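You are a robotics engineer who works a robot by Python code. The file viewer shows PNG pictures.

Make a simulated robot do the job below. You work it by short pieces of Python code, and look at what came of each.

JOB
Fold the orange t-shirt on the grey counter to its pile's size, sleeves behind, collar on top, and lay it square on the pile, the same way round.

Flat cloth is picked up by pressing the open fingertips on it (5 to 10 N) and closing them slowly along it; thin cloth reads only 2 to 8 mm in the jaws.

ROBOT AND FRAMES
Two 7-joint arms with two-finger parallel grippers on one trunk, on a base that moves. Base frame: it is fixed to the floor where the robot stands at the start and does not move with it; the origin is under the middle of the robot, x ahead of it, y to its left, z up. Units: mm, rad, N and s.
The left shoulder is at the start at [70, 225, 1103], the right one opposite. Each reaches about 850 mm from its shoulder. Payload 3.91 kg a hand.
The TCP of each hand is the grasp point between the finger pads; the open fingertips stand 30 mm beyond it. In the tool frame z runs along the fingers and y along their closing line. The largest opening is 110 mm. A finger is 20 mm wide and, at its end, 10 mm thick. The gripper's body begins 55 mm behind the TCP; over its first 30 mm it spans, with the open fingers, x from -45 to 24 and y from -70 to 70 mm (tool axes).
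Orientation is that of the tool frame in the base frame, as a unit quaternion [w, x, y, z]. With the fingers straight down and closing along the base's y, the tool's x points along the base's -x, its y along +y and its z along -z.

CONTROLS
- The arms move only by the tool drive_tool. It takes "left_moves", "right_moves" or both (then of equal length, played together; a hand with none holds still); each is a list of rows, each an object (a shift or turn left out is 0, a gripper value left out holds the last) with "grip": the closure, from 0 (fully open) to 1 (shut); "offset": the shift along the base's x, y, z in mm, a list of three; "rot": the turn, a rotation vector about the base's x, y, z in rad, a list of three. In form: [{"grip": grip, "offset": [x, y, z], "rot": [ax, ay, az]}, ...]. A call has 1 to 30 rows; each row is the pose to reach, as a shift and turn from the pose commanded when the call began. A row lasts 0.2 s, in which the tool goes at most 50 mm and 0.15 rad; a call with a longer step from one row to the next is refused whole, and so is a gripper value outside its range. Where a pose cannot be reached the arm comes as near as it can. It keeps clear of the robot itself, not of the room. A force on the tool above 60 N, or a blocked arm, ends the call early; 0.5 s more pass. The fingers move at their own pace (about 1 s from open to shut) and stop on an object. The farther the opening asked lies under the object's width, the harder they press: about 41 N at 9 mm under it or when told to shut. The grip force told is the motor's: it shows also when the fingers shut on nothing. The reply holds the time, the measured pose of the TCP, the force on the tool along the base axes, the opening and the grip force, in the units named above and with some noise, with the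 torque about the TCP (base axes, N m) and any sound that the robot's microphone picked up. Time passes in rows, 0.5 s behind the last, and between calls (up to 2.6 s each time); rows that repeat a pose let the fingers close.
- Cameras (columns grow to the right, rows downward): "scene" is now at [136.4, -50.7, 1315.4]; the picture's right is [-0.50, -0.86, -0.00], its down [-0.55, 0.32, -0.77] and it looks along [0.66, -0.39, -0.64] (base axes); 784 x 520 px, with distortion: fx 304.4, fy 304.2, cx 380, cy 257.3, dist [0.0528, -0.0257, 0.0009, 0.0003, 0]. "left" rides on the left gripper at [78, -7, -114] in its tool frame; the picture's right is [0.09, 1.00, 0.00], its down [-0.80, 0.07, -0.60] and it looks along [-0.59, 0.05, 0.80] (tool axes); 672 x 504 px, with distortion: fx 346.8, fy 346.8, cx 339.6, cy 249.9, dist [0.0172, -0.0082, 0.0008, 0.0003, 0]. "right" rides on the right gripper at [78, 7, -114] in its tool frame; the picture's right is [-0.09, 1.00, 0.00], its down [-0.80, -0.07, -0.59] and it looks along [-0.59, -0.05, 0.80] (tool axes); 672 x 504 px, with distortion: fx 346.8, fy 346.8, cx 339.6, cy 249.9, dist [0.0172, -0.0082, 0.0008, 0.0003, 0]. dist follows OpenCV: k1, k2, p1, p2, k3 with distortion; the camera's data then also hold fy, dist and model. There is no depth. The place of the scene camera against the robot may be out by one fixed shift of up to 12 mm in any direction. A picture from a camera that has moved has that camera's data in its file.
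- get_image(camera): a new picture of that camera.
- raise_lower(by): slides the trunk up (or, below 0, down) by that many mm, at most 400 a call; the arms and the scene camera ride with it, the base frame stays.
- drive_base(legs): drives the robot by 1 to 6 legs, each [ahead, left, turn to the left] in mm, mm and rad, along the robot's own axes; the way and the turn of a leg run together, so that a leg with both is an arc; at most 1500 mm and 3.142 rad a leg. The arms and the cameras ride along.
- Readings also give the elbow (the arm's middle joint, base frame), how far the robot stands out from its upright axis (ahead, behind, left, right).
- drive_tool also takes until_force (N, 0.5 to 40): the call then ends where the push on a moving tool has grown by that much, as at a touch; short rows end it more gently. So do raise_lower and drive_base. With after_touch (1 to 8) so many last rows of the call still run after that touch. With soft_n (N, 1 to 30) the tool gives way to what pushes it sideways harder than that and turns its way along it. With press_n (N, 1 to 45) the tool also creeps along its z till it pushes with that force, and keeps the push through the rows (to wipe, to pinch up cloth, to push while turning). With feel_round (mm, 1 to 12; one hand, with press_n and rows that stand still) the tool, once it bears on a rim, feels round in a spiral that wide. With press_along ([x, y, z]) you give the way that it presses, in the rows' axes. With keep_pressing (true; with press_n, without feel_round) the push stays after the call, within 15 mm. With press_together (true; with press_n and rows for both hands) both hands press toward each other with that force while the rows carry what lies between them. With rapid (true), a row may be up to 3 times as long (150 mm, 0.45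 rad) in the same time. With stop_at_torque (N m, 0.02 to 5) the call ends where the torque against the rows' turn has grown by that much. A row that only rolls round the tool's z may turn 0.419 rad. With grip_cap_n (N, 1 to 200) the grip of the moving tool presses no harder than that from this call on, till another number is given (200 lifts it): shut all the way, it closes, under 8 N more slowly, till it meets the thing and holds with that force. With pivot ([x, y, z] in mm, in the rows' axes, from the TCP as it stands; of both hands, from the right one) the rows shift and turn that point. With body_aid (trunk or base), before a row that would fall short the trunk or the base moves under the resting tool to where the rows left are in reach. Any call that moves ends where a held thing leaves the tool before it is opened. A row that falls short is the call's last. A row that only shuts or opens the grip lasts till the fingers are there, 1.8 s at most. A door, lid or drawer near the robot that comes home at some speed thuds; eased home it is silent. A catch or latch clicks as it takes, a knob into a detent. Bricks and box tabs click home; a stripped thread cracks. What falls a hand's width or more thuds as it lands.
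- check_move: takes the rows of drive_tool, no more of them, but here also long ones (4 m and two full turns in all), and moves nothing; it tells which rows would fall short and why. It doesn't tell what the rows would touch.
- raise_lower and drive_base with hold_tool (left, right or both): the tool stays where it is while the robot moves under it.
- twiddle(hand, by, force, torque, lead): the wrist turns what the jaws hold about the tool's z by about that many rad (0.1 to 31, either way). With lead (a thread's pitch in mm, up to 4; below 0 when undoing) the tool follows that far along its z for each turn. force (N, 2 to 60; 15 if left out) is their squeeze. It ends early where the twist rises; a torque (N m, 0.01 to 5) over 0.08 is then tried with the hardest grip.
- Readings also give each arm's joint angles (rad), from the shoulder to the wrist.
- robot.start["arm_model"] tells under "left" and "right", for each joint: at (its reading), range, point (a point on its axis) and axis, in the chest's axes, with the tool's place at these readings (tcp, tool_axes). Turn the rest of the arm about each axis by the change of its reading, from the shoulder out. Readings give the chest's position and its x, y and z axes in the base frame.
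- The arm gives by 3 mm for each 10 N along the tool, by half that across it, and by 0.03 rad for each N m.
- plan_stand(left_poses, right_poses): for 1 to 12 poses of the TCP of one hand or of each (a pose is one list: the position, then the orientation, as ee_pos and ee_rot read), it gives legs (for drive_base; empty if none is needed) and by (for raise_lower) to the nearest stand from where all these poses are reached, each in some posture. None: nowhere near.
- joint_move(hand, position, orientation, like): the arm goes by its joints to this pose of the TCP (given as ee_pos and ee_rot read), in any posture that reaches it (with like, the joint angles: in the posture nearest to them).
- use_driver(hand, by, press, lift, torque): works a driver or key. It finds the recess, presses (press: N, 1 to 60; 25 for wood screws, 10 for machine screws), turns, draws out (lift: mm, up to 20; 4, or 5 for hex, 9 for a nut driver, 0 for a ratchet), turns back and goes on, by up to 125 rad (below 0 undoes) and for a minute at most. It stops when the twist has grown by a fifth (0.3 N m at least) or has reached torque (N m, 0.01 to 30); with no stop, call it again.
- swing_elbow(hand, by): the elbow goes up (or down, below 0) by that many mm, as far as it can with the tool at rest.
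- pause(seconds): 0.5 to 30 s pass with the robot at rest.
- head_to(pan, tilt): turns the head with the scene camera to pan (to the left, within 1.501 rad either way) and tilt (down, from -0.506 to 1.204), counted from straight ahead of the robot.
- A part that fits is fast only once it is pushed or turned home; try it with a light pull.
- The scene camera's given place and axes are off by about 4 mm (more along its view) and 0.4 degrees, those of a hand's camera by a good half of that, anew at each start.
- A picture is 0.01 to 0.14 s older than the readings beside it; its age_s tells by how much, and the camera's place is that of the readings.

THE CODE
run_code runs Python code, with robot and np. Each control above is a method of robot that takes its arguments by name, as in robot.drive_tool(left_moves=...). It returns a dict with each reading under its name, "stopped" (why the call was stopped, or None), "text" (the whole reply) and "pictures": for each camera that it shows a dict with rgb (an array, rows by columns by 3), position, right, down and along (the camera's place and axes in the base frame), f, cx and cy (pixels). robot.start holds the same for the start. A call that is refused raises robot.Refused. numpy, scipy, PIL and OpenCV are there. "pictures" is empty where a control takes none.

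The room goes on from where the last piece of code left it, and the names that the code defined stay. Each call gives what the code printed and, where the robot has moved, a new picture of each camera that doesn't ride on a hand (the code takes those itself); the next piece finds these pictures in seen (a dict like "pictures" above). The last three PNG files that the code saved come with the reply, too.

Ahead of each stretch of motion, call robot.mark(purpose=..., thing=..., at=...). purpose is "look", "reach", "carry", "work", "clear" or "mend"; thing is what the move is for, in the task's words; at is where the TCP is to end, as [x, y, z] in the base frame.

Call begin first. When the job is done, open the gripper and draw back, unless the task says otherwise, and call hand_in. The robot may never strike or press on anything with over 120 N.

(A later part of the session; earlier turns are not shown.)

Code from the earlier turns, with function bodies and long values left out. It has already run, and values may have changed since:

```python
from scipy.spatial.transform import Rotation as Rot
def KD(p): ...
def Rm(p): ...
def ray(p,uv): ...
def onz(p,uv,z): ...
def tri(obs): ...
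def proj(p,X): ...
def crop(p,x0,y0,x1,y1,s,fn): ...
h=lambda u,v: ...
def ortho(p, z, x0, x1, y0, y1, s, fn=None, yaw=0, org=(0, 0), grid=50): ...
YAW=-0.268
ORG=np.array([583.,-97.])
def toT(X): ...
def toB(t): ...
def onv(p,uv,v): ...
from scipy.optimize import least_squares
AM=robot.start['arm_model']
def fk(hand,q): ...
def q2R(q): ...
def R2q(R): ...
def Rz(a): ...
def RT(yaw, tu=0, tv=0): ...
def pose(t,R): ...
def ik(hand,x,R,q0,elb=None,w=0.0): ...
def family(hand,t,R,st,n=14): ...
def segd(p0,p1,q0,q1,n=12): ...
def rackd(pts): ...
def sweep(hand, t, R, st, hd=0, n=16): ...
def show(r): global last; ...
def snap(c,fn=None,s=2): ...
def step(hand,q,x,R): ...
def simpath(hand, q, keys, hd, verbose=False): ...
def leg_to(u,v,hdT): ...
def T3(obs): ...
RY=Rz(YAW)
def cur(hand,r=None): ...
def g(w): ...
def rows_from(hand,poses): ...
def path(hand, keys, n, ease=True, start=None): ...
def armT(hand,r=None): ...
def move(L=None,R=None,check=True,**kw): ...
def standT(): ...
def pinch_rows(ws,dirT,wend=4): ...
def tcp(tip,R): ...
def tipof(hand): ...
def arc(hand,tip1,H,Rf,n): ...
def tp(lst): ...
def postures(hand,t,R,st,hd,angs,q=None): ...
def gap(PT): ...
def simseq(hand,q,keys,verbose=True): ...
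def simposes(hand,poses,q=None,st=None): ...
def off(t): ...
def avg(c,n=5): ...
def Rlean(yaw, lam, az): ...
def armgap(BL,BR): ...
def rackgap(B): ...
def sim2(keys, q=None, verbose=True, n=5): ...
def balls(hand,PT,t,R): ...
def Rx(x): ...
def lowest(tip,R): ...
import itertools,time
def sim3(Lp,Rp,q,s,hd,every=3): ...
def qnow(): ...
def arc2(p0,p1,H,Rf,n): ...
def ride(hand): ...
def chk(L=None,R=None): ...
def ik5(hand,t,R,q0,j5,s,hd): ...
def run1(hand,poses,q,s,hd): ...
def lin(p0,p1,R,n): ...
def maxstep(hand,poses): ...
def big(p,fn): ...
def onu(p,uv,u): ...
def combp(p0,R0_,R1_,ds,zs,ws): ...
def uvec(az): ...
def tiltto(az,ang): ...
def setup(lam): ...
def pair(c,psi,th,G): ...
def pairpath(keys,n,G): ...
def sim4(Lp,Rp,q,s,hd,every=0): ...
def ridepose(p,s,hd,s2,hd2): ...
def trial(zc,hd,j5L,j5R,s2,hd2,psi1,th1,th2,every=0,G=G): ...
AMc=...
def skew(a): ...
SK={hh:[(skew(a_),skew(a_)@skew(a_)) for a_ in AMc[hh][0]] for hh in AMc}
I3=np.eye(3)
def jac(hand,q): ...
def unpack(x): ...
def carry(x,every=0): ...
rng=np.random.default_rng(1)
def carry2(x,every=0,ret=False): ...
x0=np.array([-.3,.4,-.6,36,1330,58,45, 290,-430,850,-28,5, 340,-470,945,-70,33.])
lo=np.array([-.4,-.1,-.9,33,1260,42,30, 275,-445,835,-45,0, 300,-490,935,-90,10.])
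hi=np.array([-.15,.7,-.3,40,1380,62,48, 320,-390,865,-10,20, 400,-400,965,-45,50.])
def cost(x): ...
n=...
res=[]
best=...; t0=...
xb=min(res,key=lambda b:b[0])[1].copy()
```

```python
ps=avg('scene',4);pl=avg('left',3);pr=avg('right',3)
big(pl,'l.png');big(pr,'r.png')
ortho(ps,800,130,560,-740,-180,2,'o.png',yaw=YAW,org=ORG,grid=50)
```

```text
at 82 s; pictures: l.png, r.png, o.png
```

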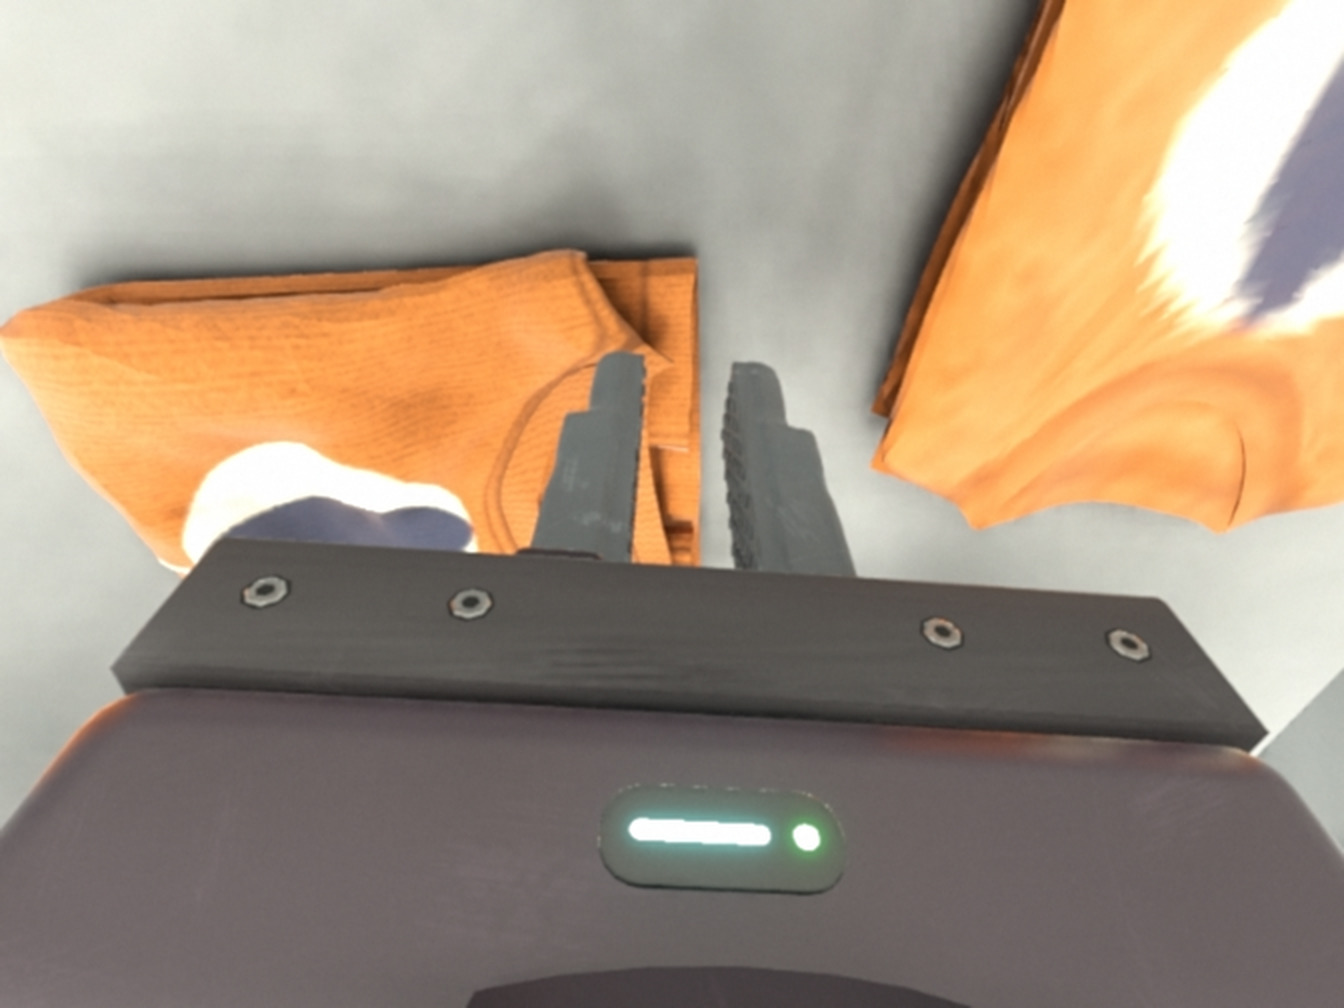

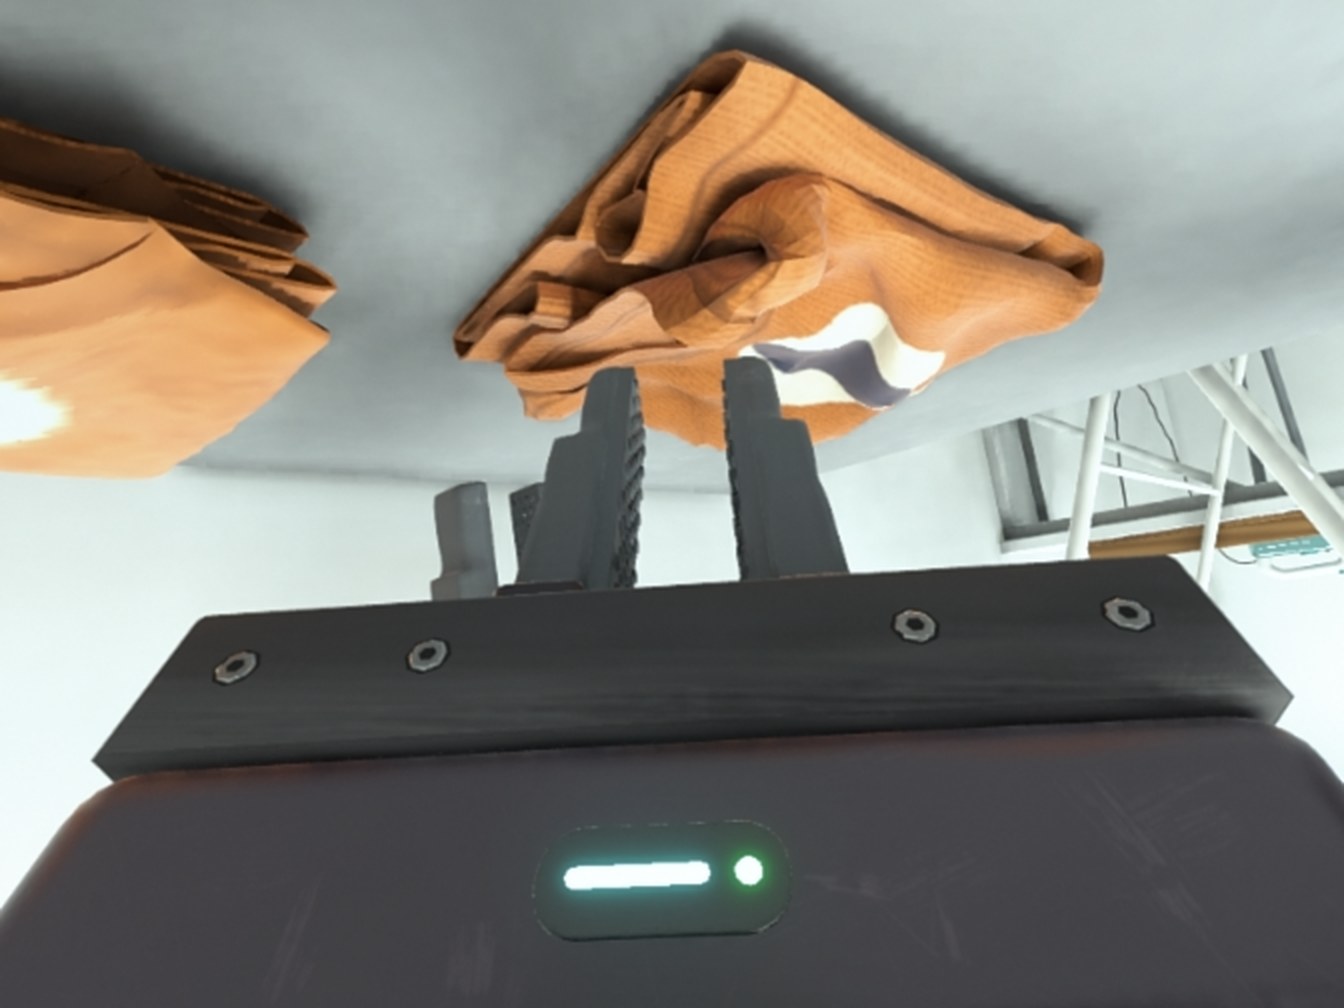

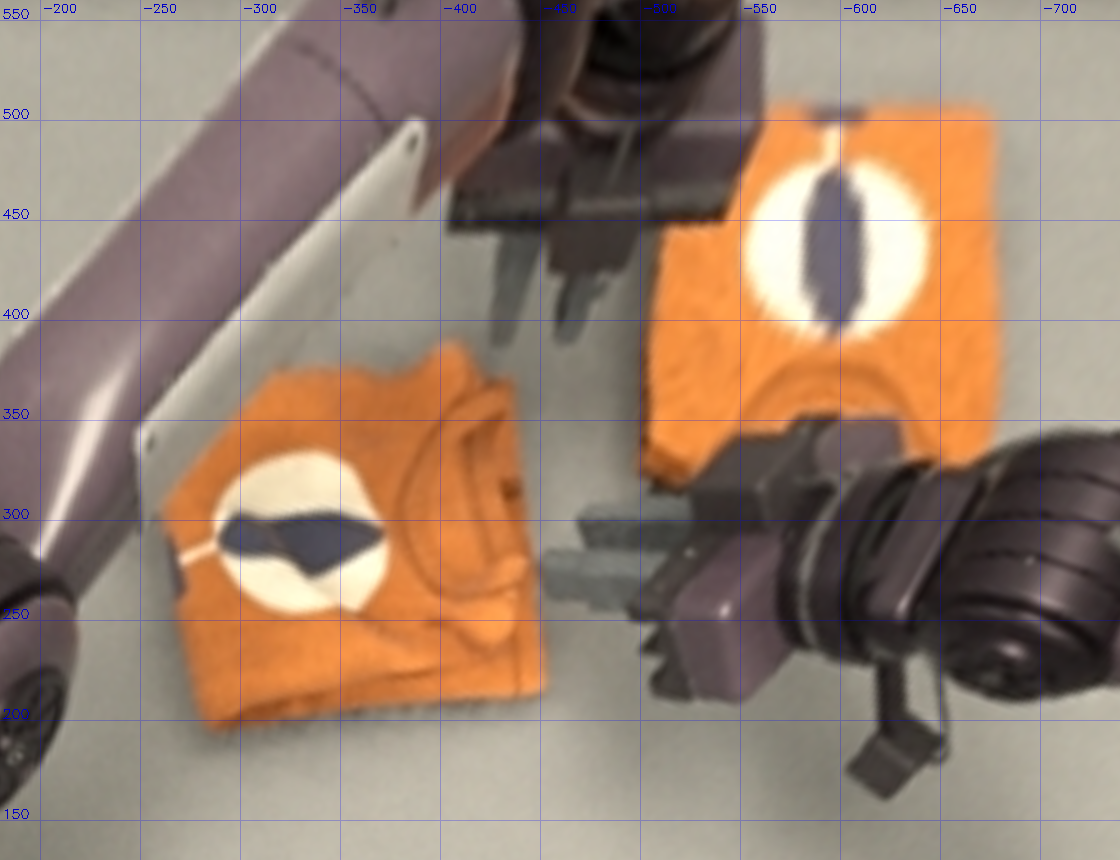

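```python
np.set_printoptions(precision=2,suppress=True,linewidth=160)
print(standT(),qnow())
lam=36
G=setup(lam);pL,RL,pR,RR=G;print(pL,pR)
s1=np.array([-206,-204,1330.]);hd1=-0.25
qLp,e1=ik5('left',tcp(pL,RL),RL,np.array([.15,0,-.95,1.35,.4,-.9,.1]),.4,s1,hd1)
qRp,e2=ik5('right',tcp(pR,RR),RR,np.array([.8,-.13,-.3,.5,-.65,-1.25,-2.65]),-.64,s1,hd1)
print(qLp,e1,qRp,e2)
print(AM['right']['range'])
c0=(pL+pR)/2
L,R=pairpath([(0,*c0,0,0),(.3,281,-436,848,-26,3),(.65,335,-470,920,-80,30),(1,470,-480,970,-88,37)],12,G)
o1,q=sim4([(tcp(pL,RL),RL,0)]+L,[(tcp(pR,RR),RR,0)]+R,{'left':qLp,'right':qRp},s1,hd1,2);print(o1)
hd2=-0.37
c2=ridepose((470,-480,970),s1,hd1,s1,hd2);print(c2)
L,R=pairpath([(0,*c2,-88+np.degrees(hd2-hd1),37),(.35,470,-594,972,-99,62),(.5,478,-594,945,-99,62),(.8,410,-594,900,-99,55),(1,352,-594,832,-99,47)],12,G)
o2,q=sim4(L,R,q,s1,hd2,2);print(o2)
```

```text
(array([-214.58, -203.48, 1290.6 ]), -0.45899999999999996) {'left': array([ 0.65, -0.18, -0.17,  0.94, -0.31, -1.59, -2.14]), 'right': array([ 0.42,  0.28, -0.37,  1.33, -1.26, -0.47,  0.36])}
[ 253.45 -411.86  792.88] [ 355.7  -386.95  787.  ]
[ 0.17 -0.03 -0.92  1.29  0.4  -0.87  0.14] 2.3844214639976906e-13 [ 0.85 -0.14 -0.33  0.36 -0.64 -1.14 -2.62] 1.8088903720543662e-12
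[[-1.15192, 2.96706], [-0.40143, 2.56563], [-2.56563, 2.56563], [0.03491, 2.51327], [-1.46608, 1.46608], [-2.00713, 2.00713], [-3.00197, 3.00197]]
1 40 36 qL [ 0.15 -0.   -0.92  1.38  0.34 -0.91  0.1 ] [ -34.  -31. 1035.] qR [ 0.76 -0.07 -0.28  0.59 -0.82 -1.24 -2.39] [  23. -465. 1127.]
3 40 36 qL [ 0.12  0.03 -0.81  1.52  0.04 -0.99  0.01] [ -36.  -19. 1034.] qR [ 0.64 -0.05 -0.07  0.84 -0.96 -1.4  -2.13] [  -3. -471. 1103.]
5 40 36 qL [ 0.18 -0.04 -0.57  1.52 -0.47 -1.13 -0.17] [ -21.  -41. 1039.] qR [ 0.54 -0.09  0.22  1.08 -1.   -1.49 -1.9 ] [ -25. -456. 1084.]
7 40 36 qL [ 0.41 -0.07 -0.48  1.37 -0.85 -1.19 -0.46] [  39.  -65. 1064.] qR [ 0.35 -0.14  0.34  1.41 -0.86 -1.29 -1.67] [ -71. -433. 1057.]
9 40 36 qL [ 0.58 -0.07 -0.47  1.23 -0.91 -1.13 -0.6 ] [  80.  -74. 1090.] qR [ 0.35 -0.11  0.26  1.44 -0.69 -1.17 -1.61] [ -72. -440. 1057.]
11 40 31 qL [ 0.8  -0.08 -0.45  0.96 -0.88 -1.02 -0.75] [ 125.  -89. 1135.] qR [ 0.5  -0.06  0.17  1.25 -0.53 -1.07 -1.61] [ -35. -462. 1078.]
12 40 28 qL [ 0.94 -0.11 -0.43  0.72 -0.83 -0.94 -0.86] [ 148. -103. 1171.] qR [ 0.64 -0.05  0.12  1.07 -0.45 -1.01 -1.63] [  -4. -473. 1103.]
{'arms': 40, 'rack': 28, 'eL': 0, 'eR': 0, 'j2L': -0.11, 'j2R': -0.14, 'cam': 0}
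[ 432.1  -558.94  970.  ]
1 40 23 qL [ 0.92 -0.06 -0.74  0.81 -0.51 -0.81 -0.99] [ 158. -135. 1163.] qR [ 0.57 -0.04  0.19  1.05 -0.45 -0.63 -1.69] [ -54. -493. 1089.]
3 40 23 qL [ 0.95 -0.06 -0.87  0.77 -0.36 -0.72 -1.06] [ 160. -138. 1167.] qR [ 0.59 -0.04  0.22  0.95 -0.44 -0.43 -1.74] [ -51. -496. 1092.]
5 40 23 qL [ 0.97 -0.11 -0.89  0.61 -0.31 -0.61 -1.1 ] [ 156. -152. 1173.] qR [ 0.64 -0.02  0.22  0.78 -0.42 -0.33 -1.79] [ -40. -504. 1103.]
7 40 23 qL [ 0.9  -0.09 -0.89  0.7  -0.32 -0.65 -1.07] [ 147. -144. 1156.] qR [ 0.55 -0.02  0.22  0.89 -0.44 -0.38 -1.77] [ -62. -497. 1085.]
9 40 23 qL [ 0.8  -0.08 -0.88  0.8  -0.35 -0.71 -1.01] [ 133. -133. 1133.] qR [ 0.41 -0.01  0.23  1.05 -0.47 -0.49 -1.73] [ -96. -487. 1064.]
11 40 23 qL [ 0.73 -0.12 -0.88  0.73 -0.36 -0.67 -1.  ] [ 112. -140. 1118.] qR [ 0.32  0.01  0.23  1.07 -0.47 -0.53 -1.74] [-122. -485. 1052.]
{'arms': 40, 'rack': 23, 'eL': 0, 'eR': 0, 'j2L': -0.12, 'j2R': -0.04, 'cam': 0}
at 82 s; pictures: none, as the robot has not moved
```

```python
s0,hd0=standT();q0=qnow()
def armB(hand,q,s,hd):
    x,R,pts=fk(hand,q);Rh=Rz(hd);return balls(hand,pts@Rh.T+s,Rh@x+s,Rh@R),Rh@x+s,Rh@R,pts@Rh.T+s
for zc in(1290,1322,1330):
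  print(zc,[round(rackgap(armB('left',q0['left'],np.array([*(s0[:2]*(1-f)+np.array([-206,-204])*f),zc]),hd0+(hd1-hd0)*f)[0])) for f in np.linspace(0,1,6)])
for zc in (1315,1322,1330):
    s1=np.array([-206,-204,zc]);
    qLp,e1=ik5('left',tcp(pL,RL),RL,np.array([.15,0,-.95,1.35,.4,-.9,.1]),.4,s1,hd1)
    qRp,e2=ik5('right',tcp(pR,RR),RR,np.array([.8,-.13,-.3,.5,-.65,-1.25,-2.65]),-.64,s1,hd1)
    L,R=pairpath([(0,*c0,0,0),(.3,281,-436,848,-26,3),(.65,335,-470,920,-80,30),(1,470,-480,970,-88,37)],12,G)
    o1,q=sim4([(tcp(pL,RL),RL,0)]+L,[(tcp(pR,RR),RR,0)]+R,{'left':qLp,'right':qRp},s1,hd1)
    c2=ridepose((470,-480,970),s1,hd1,s1,hd2)
    L,R=pairpath([(0,*c2,-88+np.degrees(hd2-hd1),37),(.35,470,-594,972,-99,62),(.5,478,-594,945,-99,62),(.8,410,-594,900,-99,55),(1,352,-594,832,-99,47)],12,G)
    o2,q=sim4(L,R,q,s1,hd2);print(zc,qRp,o1,o2)
print(last['left_elbow'],toT(last['left_elbow']),toT(last['right_elbow']))
```

```text
1290 [17, 18, 19, 22, 25, 29]
1322 [22, 22, 24, 26, 29, 33]
1330 [24, 25, 26, 28, 32, 36]
1315 [ 0.79 -0.13 -0.26  0.51 -0.64 -1.25 -2.64] {'arms': 40, 'rack': 32, 'eL': 0, 'eR': 0, 'j2L': -0.12, 'j2R': -0.25, 'cam': 0} {'arms': 40, 'rack': 18, 'eL': 0, 'eR': 0, 'j2L': -0.11, 'j2R': -0.15, 'cam': 0}
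1322 [ 0.81 -0.13 -0.29  0.45 -0.64 -1.21 -2.63] {'arms': 40, 'rack': 30, 'eL': 0, 'eR': 0, 'j2L': -0.12, 'j2R': -0.22, 'cam': 0} {'arms': 40, 'rack': 20, 'eL': 0, 'eR': 0, 'j2L': -0.11, 'j2R': -0.11, 'cam': 0}
1330 [ 0.85 -0.14 -0.33  0.36 -0.64 -1.14 -2.62] {'arms': 40, 'rack': 28, 'eL': 0, 'eR': 0, 'j2L': -0.11, 'j2R': -0.14, 'cam': 0} {'arms': 40, 'rack': 23, 'eL': 0, 'eR': 0, 'j2L': -0.12, 'j2R': -0.04, 'cam': 0}
[633.0, -286.0, 1069.0] [  98.26 -169.01 1069.  ] [-160.75 -562.65 1033.  ]
at 82 s; pictures: none, as the robot has not moved
```

```python
import time
s1=np.array([-206,-204,1330.])
wL,wR=64,55
oL=pL+uvec(-127)*wL/2;oR=pR+uvec(-82)*wR/2
hL=oL+[0,0,55];hR=oR+[0,0,60]
# postures at hover that lead to the wanted ones at the pinch
def back(hand,q,tips,R,s,hd):
    Rh=Rz(hd)
    for p in tips: q,e,_=step(hand,q,Rh.T@(tcp(p,R)-s),Rh.T@R)
    return q
qLp,_=ik5('left',tcp(pL,RL),RL,np.array([.15,0,-.95,1.35,.4,-.9,.1]),.4,s1,hd1)
qRp,_=ik5('right',tcp(pR,RR),RR,np.array([.8,-.13,-.3,.5,-.65,-1.25,-2.65]),-.64,s1,hd1)
qLh=back('left',qLp,[(pL+oL)/2,oL,(oL+hL)/2,hL],RL,s1,hd1);qRh=back('right',qRp,[(pR+oR)/2,oR,(oR+hR)/2,hR],RR,s1,hd1)
print('open',back('left',qLp,[(pL+oL)/2,oL],RL,s1,hd1),back('right',qRp,[(pR+oR)/2,oR],RR,s1,hd1))
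print('hover',qLh,qRh)
qH={'left':qLh,'right':qRh}
def jpath(hand,b,n,q0,s,hd,ease=False):
    out=[]
    for f in np.arange(1,n+1)/n:
        if ease:f=.6*f+.4*(1-np.cos(np.pi*f))/2
        q=q0+(qH[hand]-q0)*f;x,R,_=fk(hand,q);Rh=Rz(hd);x=Rh@x+s;R=Rh@R
        w=np.sin(np.pi*f)
        out.append((x+w*np.array(b[:3]),Rot.from_rotvec(w*np.array(b[3:6])).as_matrix()@R,None))
    return out
L=jpath('left',np.zeros(6),12,q0['left'],s1,hd1);R=jpath('right',np.zeros(6),12,q0['right'],s1,hd1)
for l,r_ in zip(L,R):print((l[0]+30*l[1][:,2]).round(),l[1][:,2],l[1][:,0],'|',(r_[0]+30*r_[1][:,2]).round(),r_[1][:,2],r_[1][:,0])
t=time.time();print(sim4(L,R,q0,s1,hd1,1),time.time()-t)
```

```text
open [ 0.19 -0.09 -0.98  1.23  0.47 -0.87  0.15] [ 0.89 -0.11 -0.3   0.31 -0.62 -1.12 -2.68]
hover [ 0.21 -0.05 -1.02  1.41  0.54 -1.03  0.08] [ 0.84 -0.07 -0.21  0.57 -0.94 -1.32 -2.41]
[ 394. -312.  881.] [ 0.07 -0.05 -1.  ] [0.92 0.4  0.04] | [ 312. -354.  885.] [ 0.33  0.57 -0.75] [-0.25 -0.72 -0.65]
[ 391. -320.  874.] [ 0.12 -0.05 -0.99] [0.82 0.57 0.07] | [ 328. -365.  879.] [ 0.34  0.52 -0.79] [-0.1  -0.81 -0.58]
[ 386. -330.  868.] [ 0.17 -0.06 -0.98] [0.69 0.72 0.08] | [ 342. -376.  873.] [ 0.34  0.47 -0.82] [ 0.05 -0.88 -0.48]
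[ 379. -340.  863.] [ 0.22 -0.07 -0.97] [0.54 0.84 0.06] | [ 352. -386.  867.] [ 0.33  0.42 -0.85] [ 0.21 -0.91 -0.37]
[ 369. -352.  858.] [ 0.27 -0.08 -0.96] [0.37 0.93 0.02] | [ 361. -394.  862.] [ 0.31  0.37 -0.88] [ 0.36 -0.9  -0.25]
[ 357. -364.  854.] [ 0.32 -0.1  -0.94] [ 0.2   0.98 -0.04] | [ 367. -401.  857.] [ 0.28  0.32 -0.9 ] [ 0.51 -0.85 -0.14]
[ 343. -376.  850.] [ 0.36 -0.13 -0.92] [ 0.04  0.99 -0.12] | [ 371. -407.  853.] [ 0.25  0.28 -0.93] [ 0.65 -0.76 -0.05]
[ 326. -389.  848.] [ 0.4  -0.16 -0.9 ] [-0.12  0.97 -0.22] | [ 373. -411.  850.] [ 0.21  0.24 -0.95] [ 0.78 -0.63  0.01]
[ 307. -402.  846.] [ 0.44 -0.19 -0.88] [-0.27  0.91 -0.33] | [ 372. -414.  848.] [ 0.16  0.2  -0.97] [ 0.88 -0.47  0.05]
[ 285. -415.  846.] [ 0.46 -0.22 -0.86] [-0.4   0.81 -0.43] | [ 370. -415.  846.] [ 0.11  0.16 -0.98] [ 0.96 -0.28  0.06]
[ 260. -427.  846.] [ 0.49 -0.26 -0.83] [-0.52  0.68 -0.52] | [ 365. -415.  846.] [ 0.05  0.12 -0.99] [ 1.   -0.07  0.04]
[ 234. -437.  848.] [ 0.51 -0.3  -0.81] [-0.62  0.52 -0.59] | [ 359. -414.  847.] [-0.01  0.09 -1.  ] [0.99 0.14 0.  ]
0 38 36 qL [ 0.61 -0.17 -0.24  0.99 -0.2  -1.54 -1.99] [  81. -102. 1101.] qR [ 0.48  0.29 -0.43  1.28 -1.2  -0.48  0.17] [ -71. -550. 1082.]
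1 22 36 qL [ 0.57 -0.17 -0.31  1.03 -0.09 -1.5  -1.84] [  72.  -99. 1093.] qR [ 0.54  0.3  -0.5   1.22 -1.16 -0.49 -0.01] [ -58. -556. 1092.]
2 6 36 qL [ 0.53 -0.17 -0.38  1.06  0.03 -1.45 -1.7 ] [  62.  -97. 1086.] qR [ 0.6   0.31 -0.57  1.16 -1.12 -0.5  -0.18] [ -44. -560. 1103.]
3 -9 36 qL [ 0.49 -0.17 -0.45  1.1   0.15 -1.4  -1.57] [  52.  -96. 1080.] qR [ 0.67  0.31 -0.65  1.1  -1.1  -0.5  -0.35] [ -29. -562. 1115.]
4 -23 36 qL [ 0.45 -0.18 -0.51  1.13  0.27 -1.34 -1.44] [  40.  -97. 1074.] qR [ 0.74  0.3  -0.72  1.03 -1.09 -0.5  -0.51] [ -14. -563. 1128.]
5 -32 36 qL [ 0.41 -0.19 -0.55  1.15  0.39 -1.28 -1.32] [  26.  -99. 1069.] qR [ 0.81  0.29 -0.8   0.96 -1.09 -0.49 -0.67] [   1. -560. 1141.]
6 -32 36 qL [ 0.36 -0.21 -0.59  1.18  0.5  -1.21 -1.21] [  10. -102. 1064.] qR [ 0.88  0.26 -0.88  0.87 -1.11 -0.48 -0.83] [  17. -555. 1154.]
7 -21 36 qL [ 0.29 -0.25 -0.62  1.21  0.6  -1.13 -1.11] [  -9. -108. 1060.] qR [ 0.95  0.22 -0.96  0.78 -1.13 -0.47 -0.99] [  32. -546. 1168.]
8 -4 36 qL [ 0.22 -0.29 -0.62  1.24  0.68 -1.04 -1.01] [ -33. -114. 1057.] qR [ 1.02  0.17 -1.03  0.67 -1.16 -0.44 -1.16] [  47. -533. 1183.]
9 16 36 qL [ 0.13 -0.34 -0.62  1.28  0.73 -0.94 -0.9 ] [ -61. -122. 1056.] qR [ 1.08  0.1  -1.11  0.54 -1.19 -0.41 -1.35] [  62. -515. 1198.]
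10 39 36 qL [ 0.03 -0.39 -0.61  1.33  0.75 -0.83 -0.79] [ -92. -129. 1058.] qR [ 1.14 -0.   -1.18  0.36 -1.22 -0.36 -1.57] [  76. -487. 1214.]
11 63 36 qL [-0.06 -0.39 -0.65  1.38  0.73 -0.76 -0.59] [-116. -123. 1057.] qR [ 1.2  -0.15 -0.96  0.04 -1.19 -0.55 -2.01] [  89. -446. 1235.]
({'arms': -32, 'rack': 36, 'eL': 0, 'eR': 0, 'j2L': -0.39, 'j2R': -0.15, 'cam': 0}, {'left': array([-0.06, -0.39, -0.65,  1.38,  0.73, -0.76, -0.59]), 'right': array([ 1.2 , -0.15, -0.96,  0.04, -1.19, -0.55, -2.01])}) 0.022974252700805664
at 82 s; pictures: none, as the robot has not moved
```

```python
def jpath2(hand,b,n,q0,s,hd):
    out=[];Rh=Rz(hd)
    for f in np.arange(1,n+1)/n:
        w=np.sin(np.pi*f);w2=np.sin(2*np.pi*f)
        ff=f+b[12]*w
        q=q0+(qH[hand]-q0)*ff;x,R,_=fk(hand,q);x=Rh@x+s;R=Rh@R
        out.append((x+100*(w*np.array(b[:3])+w2*np.array(b[6:9])),Rot.from_rotvec(w*np.array(b[3:6])+w2*np.array(b[9:12])).as_matrix()@R,None))
    return out
def resid(x,n=14,verbose=False):
    P={'left':jpath2('left',x[:13],n,q0['left'],s1,hd1),'right':jpath2('right',x[13:],n,q0['right'],s1,hd1)}
    Rh=Rz(hd1);q=dict(q0);res=[];prev={hh:armB(hh,q0[hh],s1,hd1)[1:3] for hh in P}
    for k in range(n):
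        B={};info=[]
        for hh in P:
            t,R,_=P[hh][k];q[hh],e,pts=step(hh,q[hh],Rh.T@(t-s1),Rh.T@R);B[hh]=balls(hh,pts@Rh.T+s1,t,R)
            tip=t+30*R[:,2]
            res+=[e*.3,max(0,845-tip[2])*.3,max(0,-.17-q[hh][1])*100,max(0,-1.62-q[hh][5])*100,max(0,.3-q[hh][3])*50,max(0,abs(q[hh][4])-1.38)*50,max(0,60-lowest(tip,R))*.3]
            res+=list((t-prev[hh][0])*.04)+list(Rot.from_matrix(R@prev[hh][1].T).as_rotvec()*8);prev[hh]=(t,R)
            info+=[tip.round(),R[:,2],q[hh]]
        ag=armgap(B['left'],B['right']);rg=rackgap(B['left'])
        res+=[max(0,30-ag)*.4,max(0,28-rg)*.4]
        if verbose:print(k,round(ag),round(rg),*info)
    res+=[(q[hh][4]-qH[hh][4])*60 for hh in P]+[(q[hh][2]-qH[hh][2])*60 for hh in P]
    return np.array(res)
t=time.time()
x0=np.zeros(26);x0[1]=.3;x0[14]=-.3
sol=least_squares(resid,x0,max_nfev=25,diff_step=None,x_scale=.1,jac=lambda x:(lambda r0:np.array([(resid(x+np.eye(26)[i]*.01)-r0)/.01 for i in range(26)]).T)(resid(x)))
print(sol.cost,sol.x,time.time()-t);_=resid(sol.x,verbose=True);print(qH)
```

```text
1240.7792221839018 [-0.19  0.39  0.17  0.23 -0.15  0.19  0.02  0.04  0.02 -0.06  0.21 -0.2   0.09  0.04 -0.29  0.09  0.19 -0.25  0.1  -0.    0.12  0.12  0.11  0.2   0.18 -0.13] 7.390080690383911
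0 47 36 [ 389. -302.  885.] [ 0.01 -0.03 -1.  ] [ 0.63 -0.18 -0.2   0.98 -0.22 -1.61 -2.02] [ 302. -346.  897.] [ 0.24  0.69 -0.69] [ 0.54  0.27 -0.39  1.15 -1.35 -0.35  0.21]
1 41 36 [ 381. -301.  881.] [ 0.03 -0.01 -1.  ] [ 0.59 -0.17 -0.26  1.03 -0.13 -1.62 -1.89] [ 310. -353.  901.] [ 0.18  0.73 -0.66] [ 0.65  0.26 -0.43  0.96 -1.4  -0.26  0.03]
2 38 36 [ 371. -302.  878.] [ 0.07  0.01 -1.  ] [ 0.53 -0.15 -0.34  1.1  -0.02 -1.61 -1.73] [ 319. -361.  902.] [ 0.15  0.76 -0.63] [ 0.74  0.25 -0.46  0.81 -1.42 -0.19 -0.17]
3 31 36 [ 361. -306.  876.] [ 0.15  0.03 -0.99] [ 0.48 -0.11 -0.48  1.19  0.12 -1.58 -1.54] [ 329. -372.  901.] [ 0.18  0.76 -0.63] [ 0.78  0.26 -0.49  0.74 -1.4  -0.14 -0.35]
4 31 36 [ 350. -312.  873.] [ 0.26  0.06 -0.96] [ 0.46 -0.05 -0.66  1.25  0.29 -1.54 -1.32] [ 341. -385.  896.] [ 0.25  0.73 -0.63] [ 0.74  0.29 -0.5   0.8  -1.32 -0.13 -0.49]
5 39 33 [ 339. -320.  871.] [ 0.38  0.11 -0.92] [ 0.48  0.   -0.89  1.28  0.48 -1.51 -1.07] [ 353. -399.  888.] [ 0.35  0.68 -0.65] [ 0.67  0.33 -0.5   0.93 -1.2  -0.15 -0.61]
6 42 27 [ 327. -330.  869.] [ 0.5   0.16 -0.85] [ 0.54  0.02 -1.14  1.25  0.7  -1.5  -0.81] [ 365. -413.  879.] [ 0.47  0.59 -0.66] [ 0.58  0.38 -0.51  1.07 -1.03 -0.2  -0.74]
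7 38 34 [ 314. -342.  868.] [ 0.6   0.2  -0.78] [ 0.61 -0.01 -1.37  1.17  0.9  -1.5  -0.59] [ 375. -427.  870.] [ 0.56  0.48 -0.68] [ 0.52  0.41 -0.56  1.17 -0.85 -0.27 -0.88]
8 29 36 [ 301. -355.  866.] [ 0.67  0.21 -0.71] [ 0.65 -0.08 -1.53  1.08  1.05 -1.51 -0.41] [ 383. -437.  861.] [ 0.6   0.36 -0.71] [ 0.51  0.44 -0.64  1.22 -0.7  -0.35 -1.02]
9 29 36 [ 289. -369.  864.] [ 0.71  0.19 -0.68] [ 0.64 -0.14 -1.59  1.01  1.14 -1.46 -0.28] [ 386. -443.  853.] [ 0.6   0.27 -0.76] [ 0.55  0.44 -0.73  1.23 -0.64 -0.45 -1.14]
10 35 36 [ 276. -385.  860.] [ 0.72  0.12 -0.68] [ 0.58 -0.15 -1.56  1.03  1.16 -1.36 -0.19] [ 386. -443.  847.] [ 0.53  0.2  -0.83] [ 0.65  0.42 -0.83  1.19 -0.7  -0.54 -1.24]
11 51 36 [ 263. -402.  856.] [ 0.7   0.01 -0.72] [ 0.48 -0.12 -1.43  1.14  1.08 -1.23 -0.12] [ 381. -437.  843.] [ 0.4   0.15 -0.91] [ 0.78  0.35 -0.9   1.06 -0.89 -0.6  -1.34]
12 63 36 [ 249. -420.  852.] [ 0.62 -0.14 -0.77] [ 0.35 -0.08 -1.24  1.28  0.88 -1.1  -0.05] [ 372. -427.  843.] [ 0.21  0.12 -0.97] [ 0.95  0.21 -0.98  0.79 -1.11 -0.58 -1.5 ]
13 63 36 [ 234. -437.  848.] [ 0.51 -0.3  -0.81] [ 0.18 -0.08 -0.99  1.41  0.57 -1.01  0.03] [ 359. -414.  847.] [-0.01  0.09 -1.  ] [ 1.2  -0.15 -0.96  0.04 -1.19 -0.55 -2.01]
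{'left': array([ 0.21, -0.05, -1.02,  1.41,  0.54, -1.03,  0.08]), 'right': array([ 0.84, -0.07, -0.21,  0.57, -0.94, -1.32, -2.41])}
at 82 s; pictures: none, as the robot has not moved
```

```python
def jline(hand,qa,qb,qo,s,hd,n=12,verbose=False):
    oth='left' if hand=='right' else 'right';Bo=armB(oth,qo,s,hd)[0];m=[999,999,999]
    for f in np.linspace(0,1,n+1):
        B,x,R,PT=armB(hand,qa+(qb-qa)*f,s,hd);tip=x+30*R[:,2]
        m=[min(m[0],round(armgap(B,Bo))),min(m[1],round(tip[2])),min(m[2],lowest(tip,R))]
        if verbose:print(round(f,2),round(armgap(B,Bo)),tip.round(),R[:,2],lowest(tip,R))
    return m
for dv in(30,45,60):
    w_=hR+[4,-dv,20]
    qRw=back('right',qRh,[hR+(w_-hR)*f for f in(.33,.66,1)],RR,s1,hd1)
    print(dv,w_,qRw,jline('right',q0['right'],qRw,q0['left'],s1,hd1))
dv=45;wR_=hR+[4,-dv,20];qRw=back('right',qRh,[hR+(wR_-hR)*f for f in(.33,.66,1)],RR,s1,hd1)
def paths3(x,n,qs,s,hd):
    Lp=jpath2('left',x[:13],n,qs['left'],s,hd)
    Rp=[]
    for f in np.arange(1,n+1)/n:
        a=np.clip((f-.6)/.4,0,1);a=(1-np.cos(np.pi*a))/2
        Rp.append((tcp(wR_+(hR-wR_)*a,RR),RR,None))
    return {'left':Lp,'right':Rp}
def resid3(x,n=14,verbose=False):
    qs={'left':q0['left'],'right':qRw};P=paths3(x,n,qs,s1,hd1)
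    Rh=Rz(hd1);q=dict(qs);res=[];prev={hh:armB(hh,q[hh],s1,hd1)[1:3] for hh in P}
    for k in range(n):
        B={};info=[]
        for hh in P:
            t,R,_=P[hh][k];q[hh],e,pts=step(hh,q[hh],Rh.T@(t-s1),Rh.T@R);B[hh]=balls(hh,pts@Rh.T+s1,t,R)
            tip=t+30*R[:,2]
            if hh=='left':
                res+=[e*.3,max(0,847-tip[2])*.3,max(0,-.16-q[hh][1])*100,max(0,-1.62-q[hh][5])*100,max(0,.3-q[hh][3])*50,max(0,abs(q[hh][4])-1.38)*50,max(0,60-lowest(tip,R))*.3]
                res+=list((t-prev[hh][0])*.08)+list(Rot.from_matrix(R@prev[hh][1].T).as_rotvec()*14);prev[hh]=(t,R)
            info+=[tip.round(),R[:,2],q[hh]]
        ag=armgap(B['left'],B['right']);rg=rackgap(B['left'])
        res+=[max(0,30-ag)*.4,max(0,30-rg)*.4]
        if verbose:print(k,round(ag),round(rg),*info)
    res+=[(q['left'][4]-qH['left'][4])*60,(q['left'][2]-qH['left'][2])*60]
    return np.array(res)
def fit(fn,x0,nf=25):
    m=len(x0);return least_squares(fn,x0,max_nfev=nf,x_scale=.1,jac=lambda x:(lambda r0:np.array([(fn(x+np.eye(m)[i]*.01)-r0)/.01 for i in range(m)]).T)(fn(x)))
sol3=fit(resid3,sol.x[:13]);print(sol3.cost,sol3.x);_=resid3(sol3.x,verbose=True)
```

```text
30 [ 363.52 -444.18  867.  ] [ 0.87 -0.04 -0.14  0.57 -1.01 -1.37 -2.41] [9, 863, 127]
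45 [ 363.52 -459.18  867.  ] [ 0.88 -0.02 -0.13  0.56 -1.02 -1.36 -2.43] [21, 863, 127]
60 [ 363.52 -474.18  867.  ] [ 0.89  0.   -0.12  0.54 -1.02 -1.35 -2.45] [32, 863, 127]
77.70054352026587 [-0.78  0.14  0.2  -0.06 -0.13  0.42  0.18  0.21  0.02  0.02  0.14 -0.12 -0.01]
0 28 36 [ 384. -298.  887.] [ 0.03 -0.05 -1.  ] [ 0.57 -0.18 -0.19  1.06 -0.22 -1.61 -2.  ] [ 364. -459.  867.] [-0.01  0.09 -1.  ] [ 0.88 -0.02 -0.13  0.56 -1.02 -1.36 -2.43]
1 32 36 [ 371. -295.  886.] [ 0.05 -0.05 -1.  ] [ 0.5  -0.16 -0.24  1.17 -0.12 -1.62 -1.85] [ 364. -459.  867.] [-0.01  0.09 -1.  ] [ 0.88 -0.02 -0.13  0.56 -1.02 -1.36 -2.43]
2 33 36 [ 356. -295.  885.] [ 0.1  -0.06 -0.99] [ 0.42 -0.14 -0.32  1.28 -0.01 -1.61 -1.68] [ 364. -459.  867.] [-0.01  0.09 -1.  ] [ 0.88 -0.02 -0.13  0.56 -1.02 -1.36 -2.43]
3 31 36 [ 339. -301.  883.] [ 0.17 -0.05 -0.98] [ 0.36 -0.09 -0.44  1.38  0.13 -1.58 -1.49] [ 364. -459.  867.] [-0.01  0.09 -1.  ] [ 0.88 -0.02 -0.13  0.56 -1.02 -1.36 -2.43]
4 29 36 [ 321. -312.  881.] [ 0.26 -0.04 -0.97] [ 0.32 -0.03 -0.61  1.45  0.3  -1.53 -1.26] [ 364. -459.  867.] [-0.01  0.09 -1.  ] [ 0.88 -0.02 -0.13  0.56 -1.02 -1.36 -2.43]
5 31 36 [ 303. -327.  878.] [ 0.36 -0.02 -0.93] [ 0.34  0.03 -0.83  1.48  0.49 -1.49 -1.01] [ 364. -459.  867.] [-0.01  0.09 -1.  ] [ 0.88 -0.02 -0.13  0.56 -1.02 -1.36 -2.43]
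6 38 28 [ 285. -345.  875.] [ 0.46  0.01 -0.89] [ 0.41  0.06 -1.07  1.46  0.69 -1.46 -0.76] [ 364. -459.  867.] [-0.01  0.09 -1.  ] [ 0.88 -0.02 -0.13  0.56 -1.02 -1.36 -2.43]
7 51 29 [ 269. -364.  872.] [ 0.54  0.03 -0.84] [ 0.49  0.03 -1.28  1.38  0.89 -1.44 -0.55] [ 364. -459.  867.] [-0.01  0.09 -1.  ] [ 0.88 -0.02 -0.13  0.56 -1.02 -1.36 -2.43]
8 42 36 [ 256. -383.  869.] [ 0.61  0.03 -0.79] [ 0.53 -0.03 -1.43  1.29  1.04 -1.42 -0.39] [ 363. -458.  866.] [-0.01  0.09 -1.  ] [ 0.88 -0.02 -0.13  0.56 -1.02 -1.36 -2.43]
9 33 36 [ 246. -400.  865.] [ 0.65  0.01 -0.76] [ 0.52 -0.1  -1.48  1.21  1.12 -1.35 -0.27] [ 363. -451.  863.] [-0.01  0.09 -1.  ] [ 0.87 -0.03 -0.15  0.56 -1.01 -1.36 -2.42]
10 30 36 [ 240. -414.  861.] [ 0.67 -0.04 -0.74] [ 0.46 -0.12 -1.44  1.19  1.1  -1.24 -0.19] [ 362. -439.  858.] [-0.01  0.09 -1.  ] [ 0.86 -0.04 -0.17  0.57 -0.99 -1.35 -2.42]
11 31 36 [ 237. -425.  856.] [ 0.65 -0.11 -0.75] [ 0.38 -0.11 -1.34  1.24  1.   -1.13 -0.11] [ 361. -427.  853.] [-0.01  0.09 -1.  ] [ 0.85 -0.06 -0.19  0.57 -0.97 -1.34 -2.41]
12 35 36 [ 236. -432.  852.] [ 0.6  -0.21 -0.77] [ 0.29 -0.08 -1.18  1.33  0.82 -1.05 -0.04] [ 360. -418.  849.] [-0.01  0.09 -1.  ] [ 0.84 -0.07 -0.21  0.57 -0.95 -1.33 -2.41]
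13 40 36 [ 234. -437.  848.] [ 0.51 -0.3  -0.81] [ 0.18 -0.08 -0.99  1.41  0.58 -1.01  0.01] [ 360. -414.  847.] [-0.01  0.09 -1.  ] [ 0.84 -0.07 -0.21  0.57 -0.94 -1.32 -2.41]
at 82 s; pictures: none, as the robot has not moved
```

```python
robot.mark(purpose='reach',thing='folded orange t-shirt, its two collar-end corners',at=toB(tcp(pR,RR)).tolist())
r=robot.raise_lower(by=float(1330-last['chest position'][2]));show(r)
leg=leg_to(-206,-204,-0.25);print(leg)
r=robot.drive_base(legs=[leg]);show(r);print(standT(),tipof('left'),tipof('right'))
ps=avg('scene',3);big(ps,'s.png')
```

```text
t 82.7 stopped None base [322.2, -236.4, -0.727] chest [327.3, -241.6, 1329.4]
left T [ 360.8 -426.8  913.7] elbT [  95. -170. 1107.] F [0.8, -0.2, -0.5] w 18.6 gf 0.0 q [ 0.65 -0.18 -0.18  0.96 -0.24 -1.59 -2.2 ]
right T [ 239.6 -459.3  909.6] elbT [-162. -560. 1070.] F [1.3, -0.2, 0.8] w 18.4 gf 0.1 q [ 0.41  0.26 -0.35  1.33 -1.27 -0.48  0.35]
  | stands out: [700.0, 260.0, 290.0, 370.0]
[8.237134136503961, 2.49815783700576, 0.20899999999999996]
t 84.3 stopped None base [330.7, -235.5, -0.516] chest [336.6, -242.7, 1329.4]
left T [ 402.8 -304.1  914. ] elbT [  89. -106. 1105.] F [1.9, -0.3, 0.8] w 18.6 gf 0.0 q [ 0.64 -0.18 -0.18  0.97 -0.24 -1.59 -2.2 ]
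right T [ 291.2 -360.8  910.1] elbT [ -80. -542. 1070.] F [1.0, -0.4, 1.3] w 18.4 gf 0.1 q [ 0.41  0.26 -0.35  1.33 -1.27 -0.48  0.35]
  | stands out: [700.0, 260.0, 290.0, 370.0]
(array([-206.62, -200.37, 1329.4 ]), -0.248) [ 403.2  -305.48  884.03] [ 300.34 -341.96  888.57]
at 84 s; pictures: scene, s.png
```

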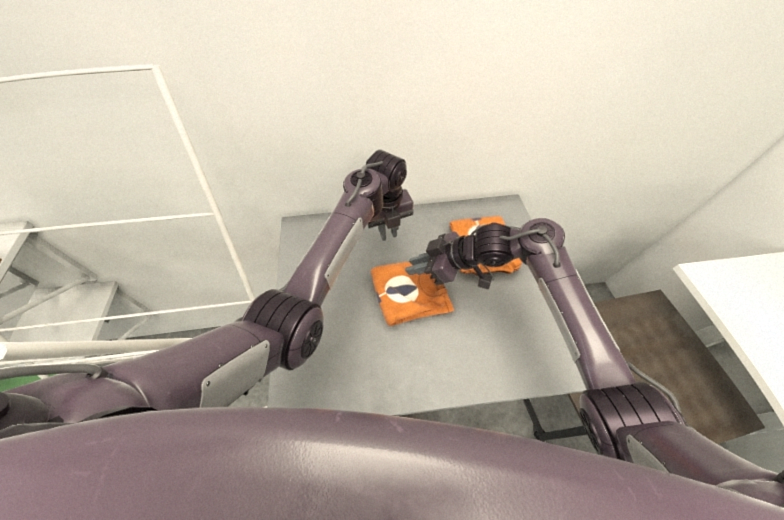

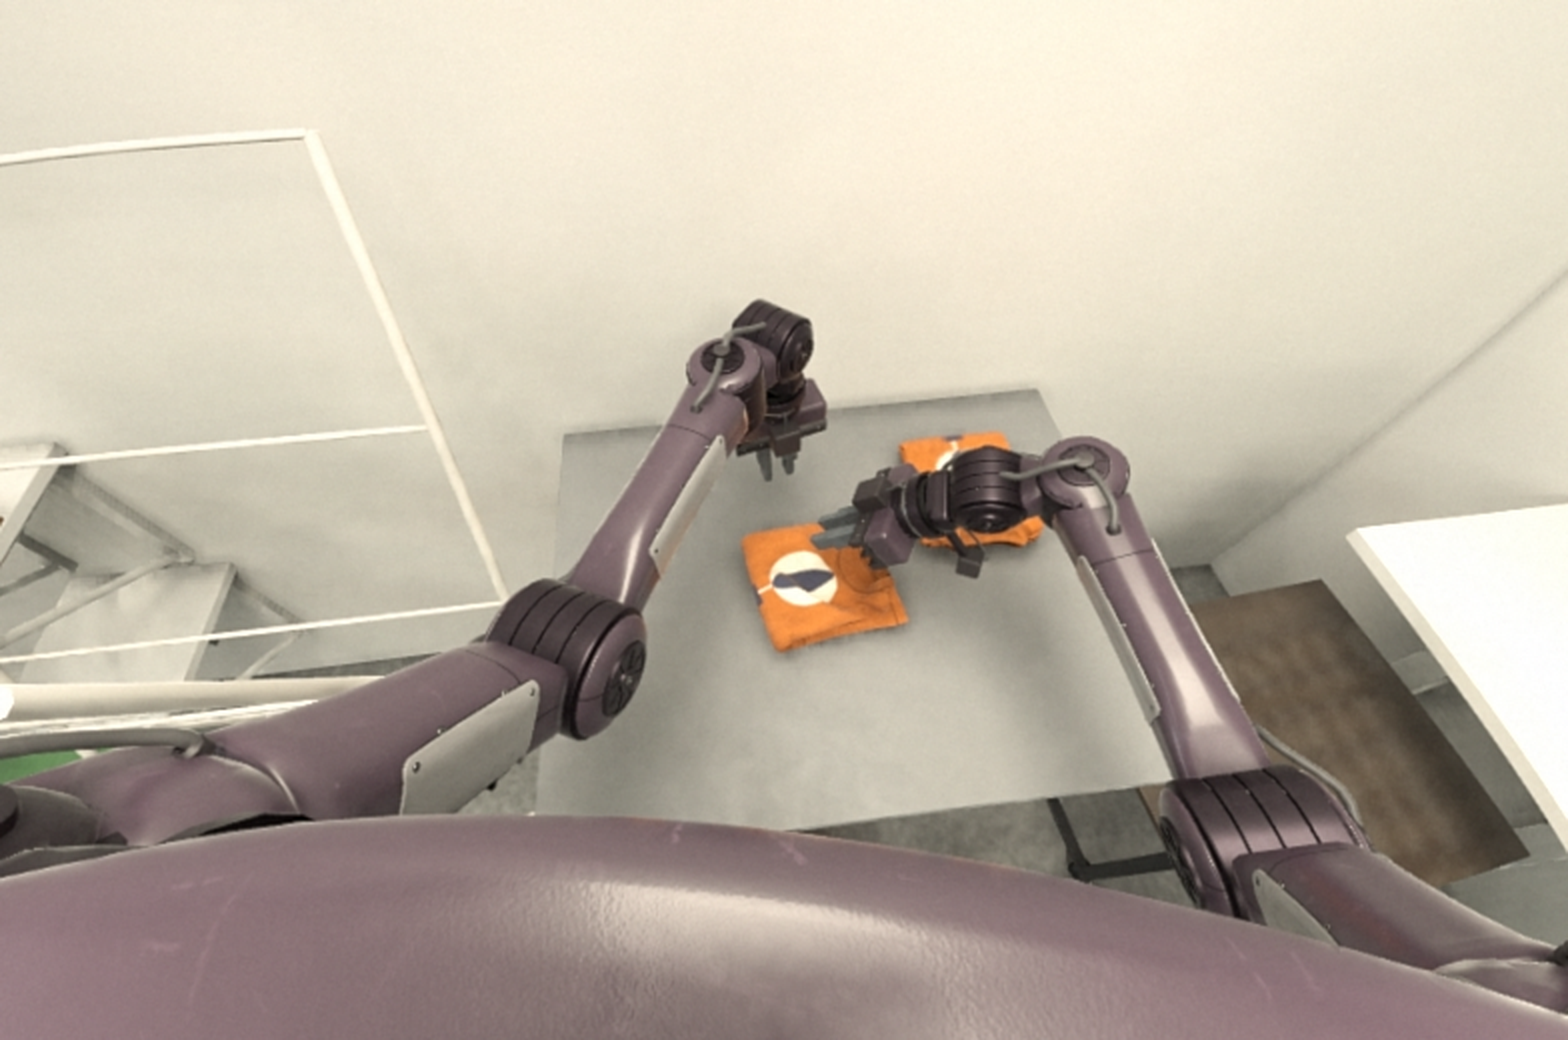

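```python
s1,hd1=standT();q0=qnow()
def plan_all(j5L,j5R,verbose=0):
    qLp,_=ik5('left',tcp(pL,RL),RL,np.array([.15,0,-.95,1.35,.4,-.9,.1]),j5L,s1,hd1)
    qRp,_=ik5('right',tcp(pR,RR),RR,np.array([.8,-.13,-.3,.5,-.65,-1.25,-2.65]),j5R,s1,hd1)
    L,R=pairpath([(0,*c0,0,0),(.3,281,-436,848,-26,3),(.65,335,-470,920,-80,30),(1,470,-480,970,-88,37)],12,G)
    o1,q=sim4([(tcp(pL,RL),RL,0)]+L,[(tcp(pR,RR),RR,0)]+R,{'left':qLp,'right':qRp},s1,hd1,verbose)
    c2=ridepose((470,-480,970),s1,hd1,s1,hd2)
    L,R=pairpath([(0,*c2,-88+np.degrees(hd2-hd1),37),(.35,470,-594,972,-99,62),(.5,478,-594,945,-99,62),(.8,410,-594,900,-99,55),(1,352,-594,832,-99,47)],12,G)
    o2,q=sim4(L,R,q,s1,hd2,verbose);print(j5L,j5R,qLp,qRp,o1,o2);return qLp,qRp
for j5R in(-.58,-.7,-.64):qLp,qRp=plan_all(.4,j5R)
qLh=back('left',qLp,[(pL+oL)/2,oL,(oL+hL)/2,hL],RL,s1,hd1);qRh=back('right',qRp,[(pR+oR)/2,oR,(oR+hR)/2,hR],RR,s1,hd1)
qH={'left':qLh,'right':qRh};print(qH)
wR_=hR+[4,-55,20];qRw=back('right',qRh,[hR+(wR_-hR)*f for f in(.33,.66,1)],RR,s1,hd1)
print(qRw,jline('right',q0['right'],qRw,q0['left'],s1,hd1,verbose=True))
```

```text
0.4 -0.58 [ 0.18 -0.04 -0.92  1.28  0.4  -0.87  0.14] [ 0.81 -0.13 -0.28  0.42 -0.58 -1.19 -2.7 ] {'arms': 40, 'rack': 26, 'eL': 0, 'eR': 0, 'j2L': -0.12, 'j2R': -0.22, 'cam': 0} {'arms': 40, 'rack': 21, 'eL': 0, 'eR': 0, 'j2L': -0.14, 'j2R': -0.13, 'cam': 0}
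0.4 -0.7 [ 0.18 -0.04 -0.92  1.28  0.4  -0.87  0.14] [ 0.9  -0.13 -0.37  0.3  -0.7  -1.09 -2.56] {'arms': 40, 'rack': 26, 'eL': 0, 'eR': 0, 'j2L': -0.12, 'j2R': -0.13, 'cam': 0} {'arms': 40, 'rack': 21, 'eL': 0, 'eR': 0, 'j2L': -0.14, 'j2R': 0.05, 'cam': 0}
0.4 -0.64 [ 0.18 -0.04 -0.92  1.28  0.4  -0.87  0.14] [ 0.85 -0.13 -0.32  0.37 -0.64 -1.15 -2.63] {'arms': 40, 'rack': 26, 'eL': 0, 'eR': 0, 'j2L': -0.12, 'j2R': -0.15, 'cam': 0} {'arms': 40, 'rack': 21, 'eL': 0, 'eR': 0, 'j2L': -0.14, 'j2R': -0.05, 'cam': 0}
{'left': array([ 0.22, -0.06, -1.02,  1.4 ,  0.54, -1.03,  0.09]), 'right': array([ 0.83, -0.07, -0.2 ,  0.58, -0.94, -1.33, -2.42])}
0.0 54 [ 293. -336.  893.] [ 0.31  0.62 -0.72] 130
0.08 46 [ 313. -355.  887.] [ 0.33  0.57 -0.76] 133
0.17 40 [ 329. -373.  881.] [ 0.34  0.51 -0.79] 136
0.25 37 [ 344. -390.  877.] [ 0.34  0.45 -0.82] 130
0.33 35 [ 355. -406.  873.] [ 0.33  0.4  -0.85] 127
0.42 33 [ 364. -420.  869.] [ 0.32  0.35 -0.88] 127
0.5 32 [ 370. -433.  866.] [ 0.29  0.3  -0.91] 130
0.58 31 [ 374. -444.  864.] [ 0.26  0.26 -0.93] 135
0.67 31 [ 376. -452.  863.] [ 0.21  0.22 -0.95] 138
0.75 31 [ 375. -459.  862.] [ 0.16  0.18 -0.97] 143
0.83 32 [ 373. -464.  863.] [ 0.11  0.15 -0.98] 148
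0.92 34 [ 369. -468.  864.] [ 0.05  0.12 -0.99] 155
1.0 36 [ 364. -469.  867.] [-0.01  0.09 -1.  ] 162
[ 0.88 -0.   -0.11  0.55 -1.01 -1.37 -2.46] [31, 862, 127]
at 84 s; pictures: none, as the robot has not moved
```

```python
robot.mark(purpose='reach',thing='far collar-end corner of the folded t-shirt',at=toB(tcp(oR,RR)).tolist())
r=robot.joint_move(hand='right',position=toB(tcp(wR_,RR)).tolist(),orientation=[float(a) for a in R2q(RY@RR)],like=[float(a) for a in qRw]);show(r)
print(tipof('right'),qRw)
pr1=avg('right',3);pl1=avg('left',3);ps1=avg('scene',3);big(pr1,'r.png');big(pl1,'l.png');ortho(ps1,800,130,560,-740,-180,2,'o.png',yaw=YAW,org=ORG,grid=50)
```

```text
t 88.5 stopped None base [330.8, -235.6, -0.516] chest [337.1, -243.3, 1329.4]
left T [ 402.5 -304.3  913.9] elbT [  88. -106. 1105.] F [-0.5, -0.5, -0.2] w 18.6 gf 0.1 q [ 0.64 -0.18 -0.18  0.97 -0.24 -1.59 -2.2 ]
right T [ 363.2 -471.5  896.4] elbT [  43. -496. 1150.] F [0.6, 1.1, 0.0] w 18.4 gf 0.2 q [ 0.87  0.   -0.12  0.6  -1.13 -1.37 -2.33]
  | stands out: [720.0, 260.0, 290.0, 280.0]
[ 362.75 -468.89  866.52] [ 0.88 -0.   -0.11  0.55 -1.01 -1.37 -2.46]
at 88 s; pictures: scene, r.png, l.png, o.png
```

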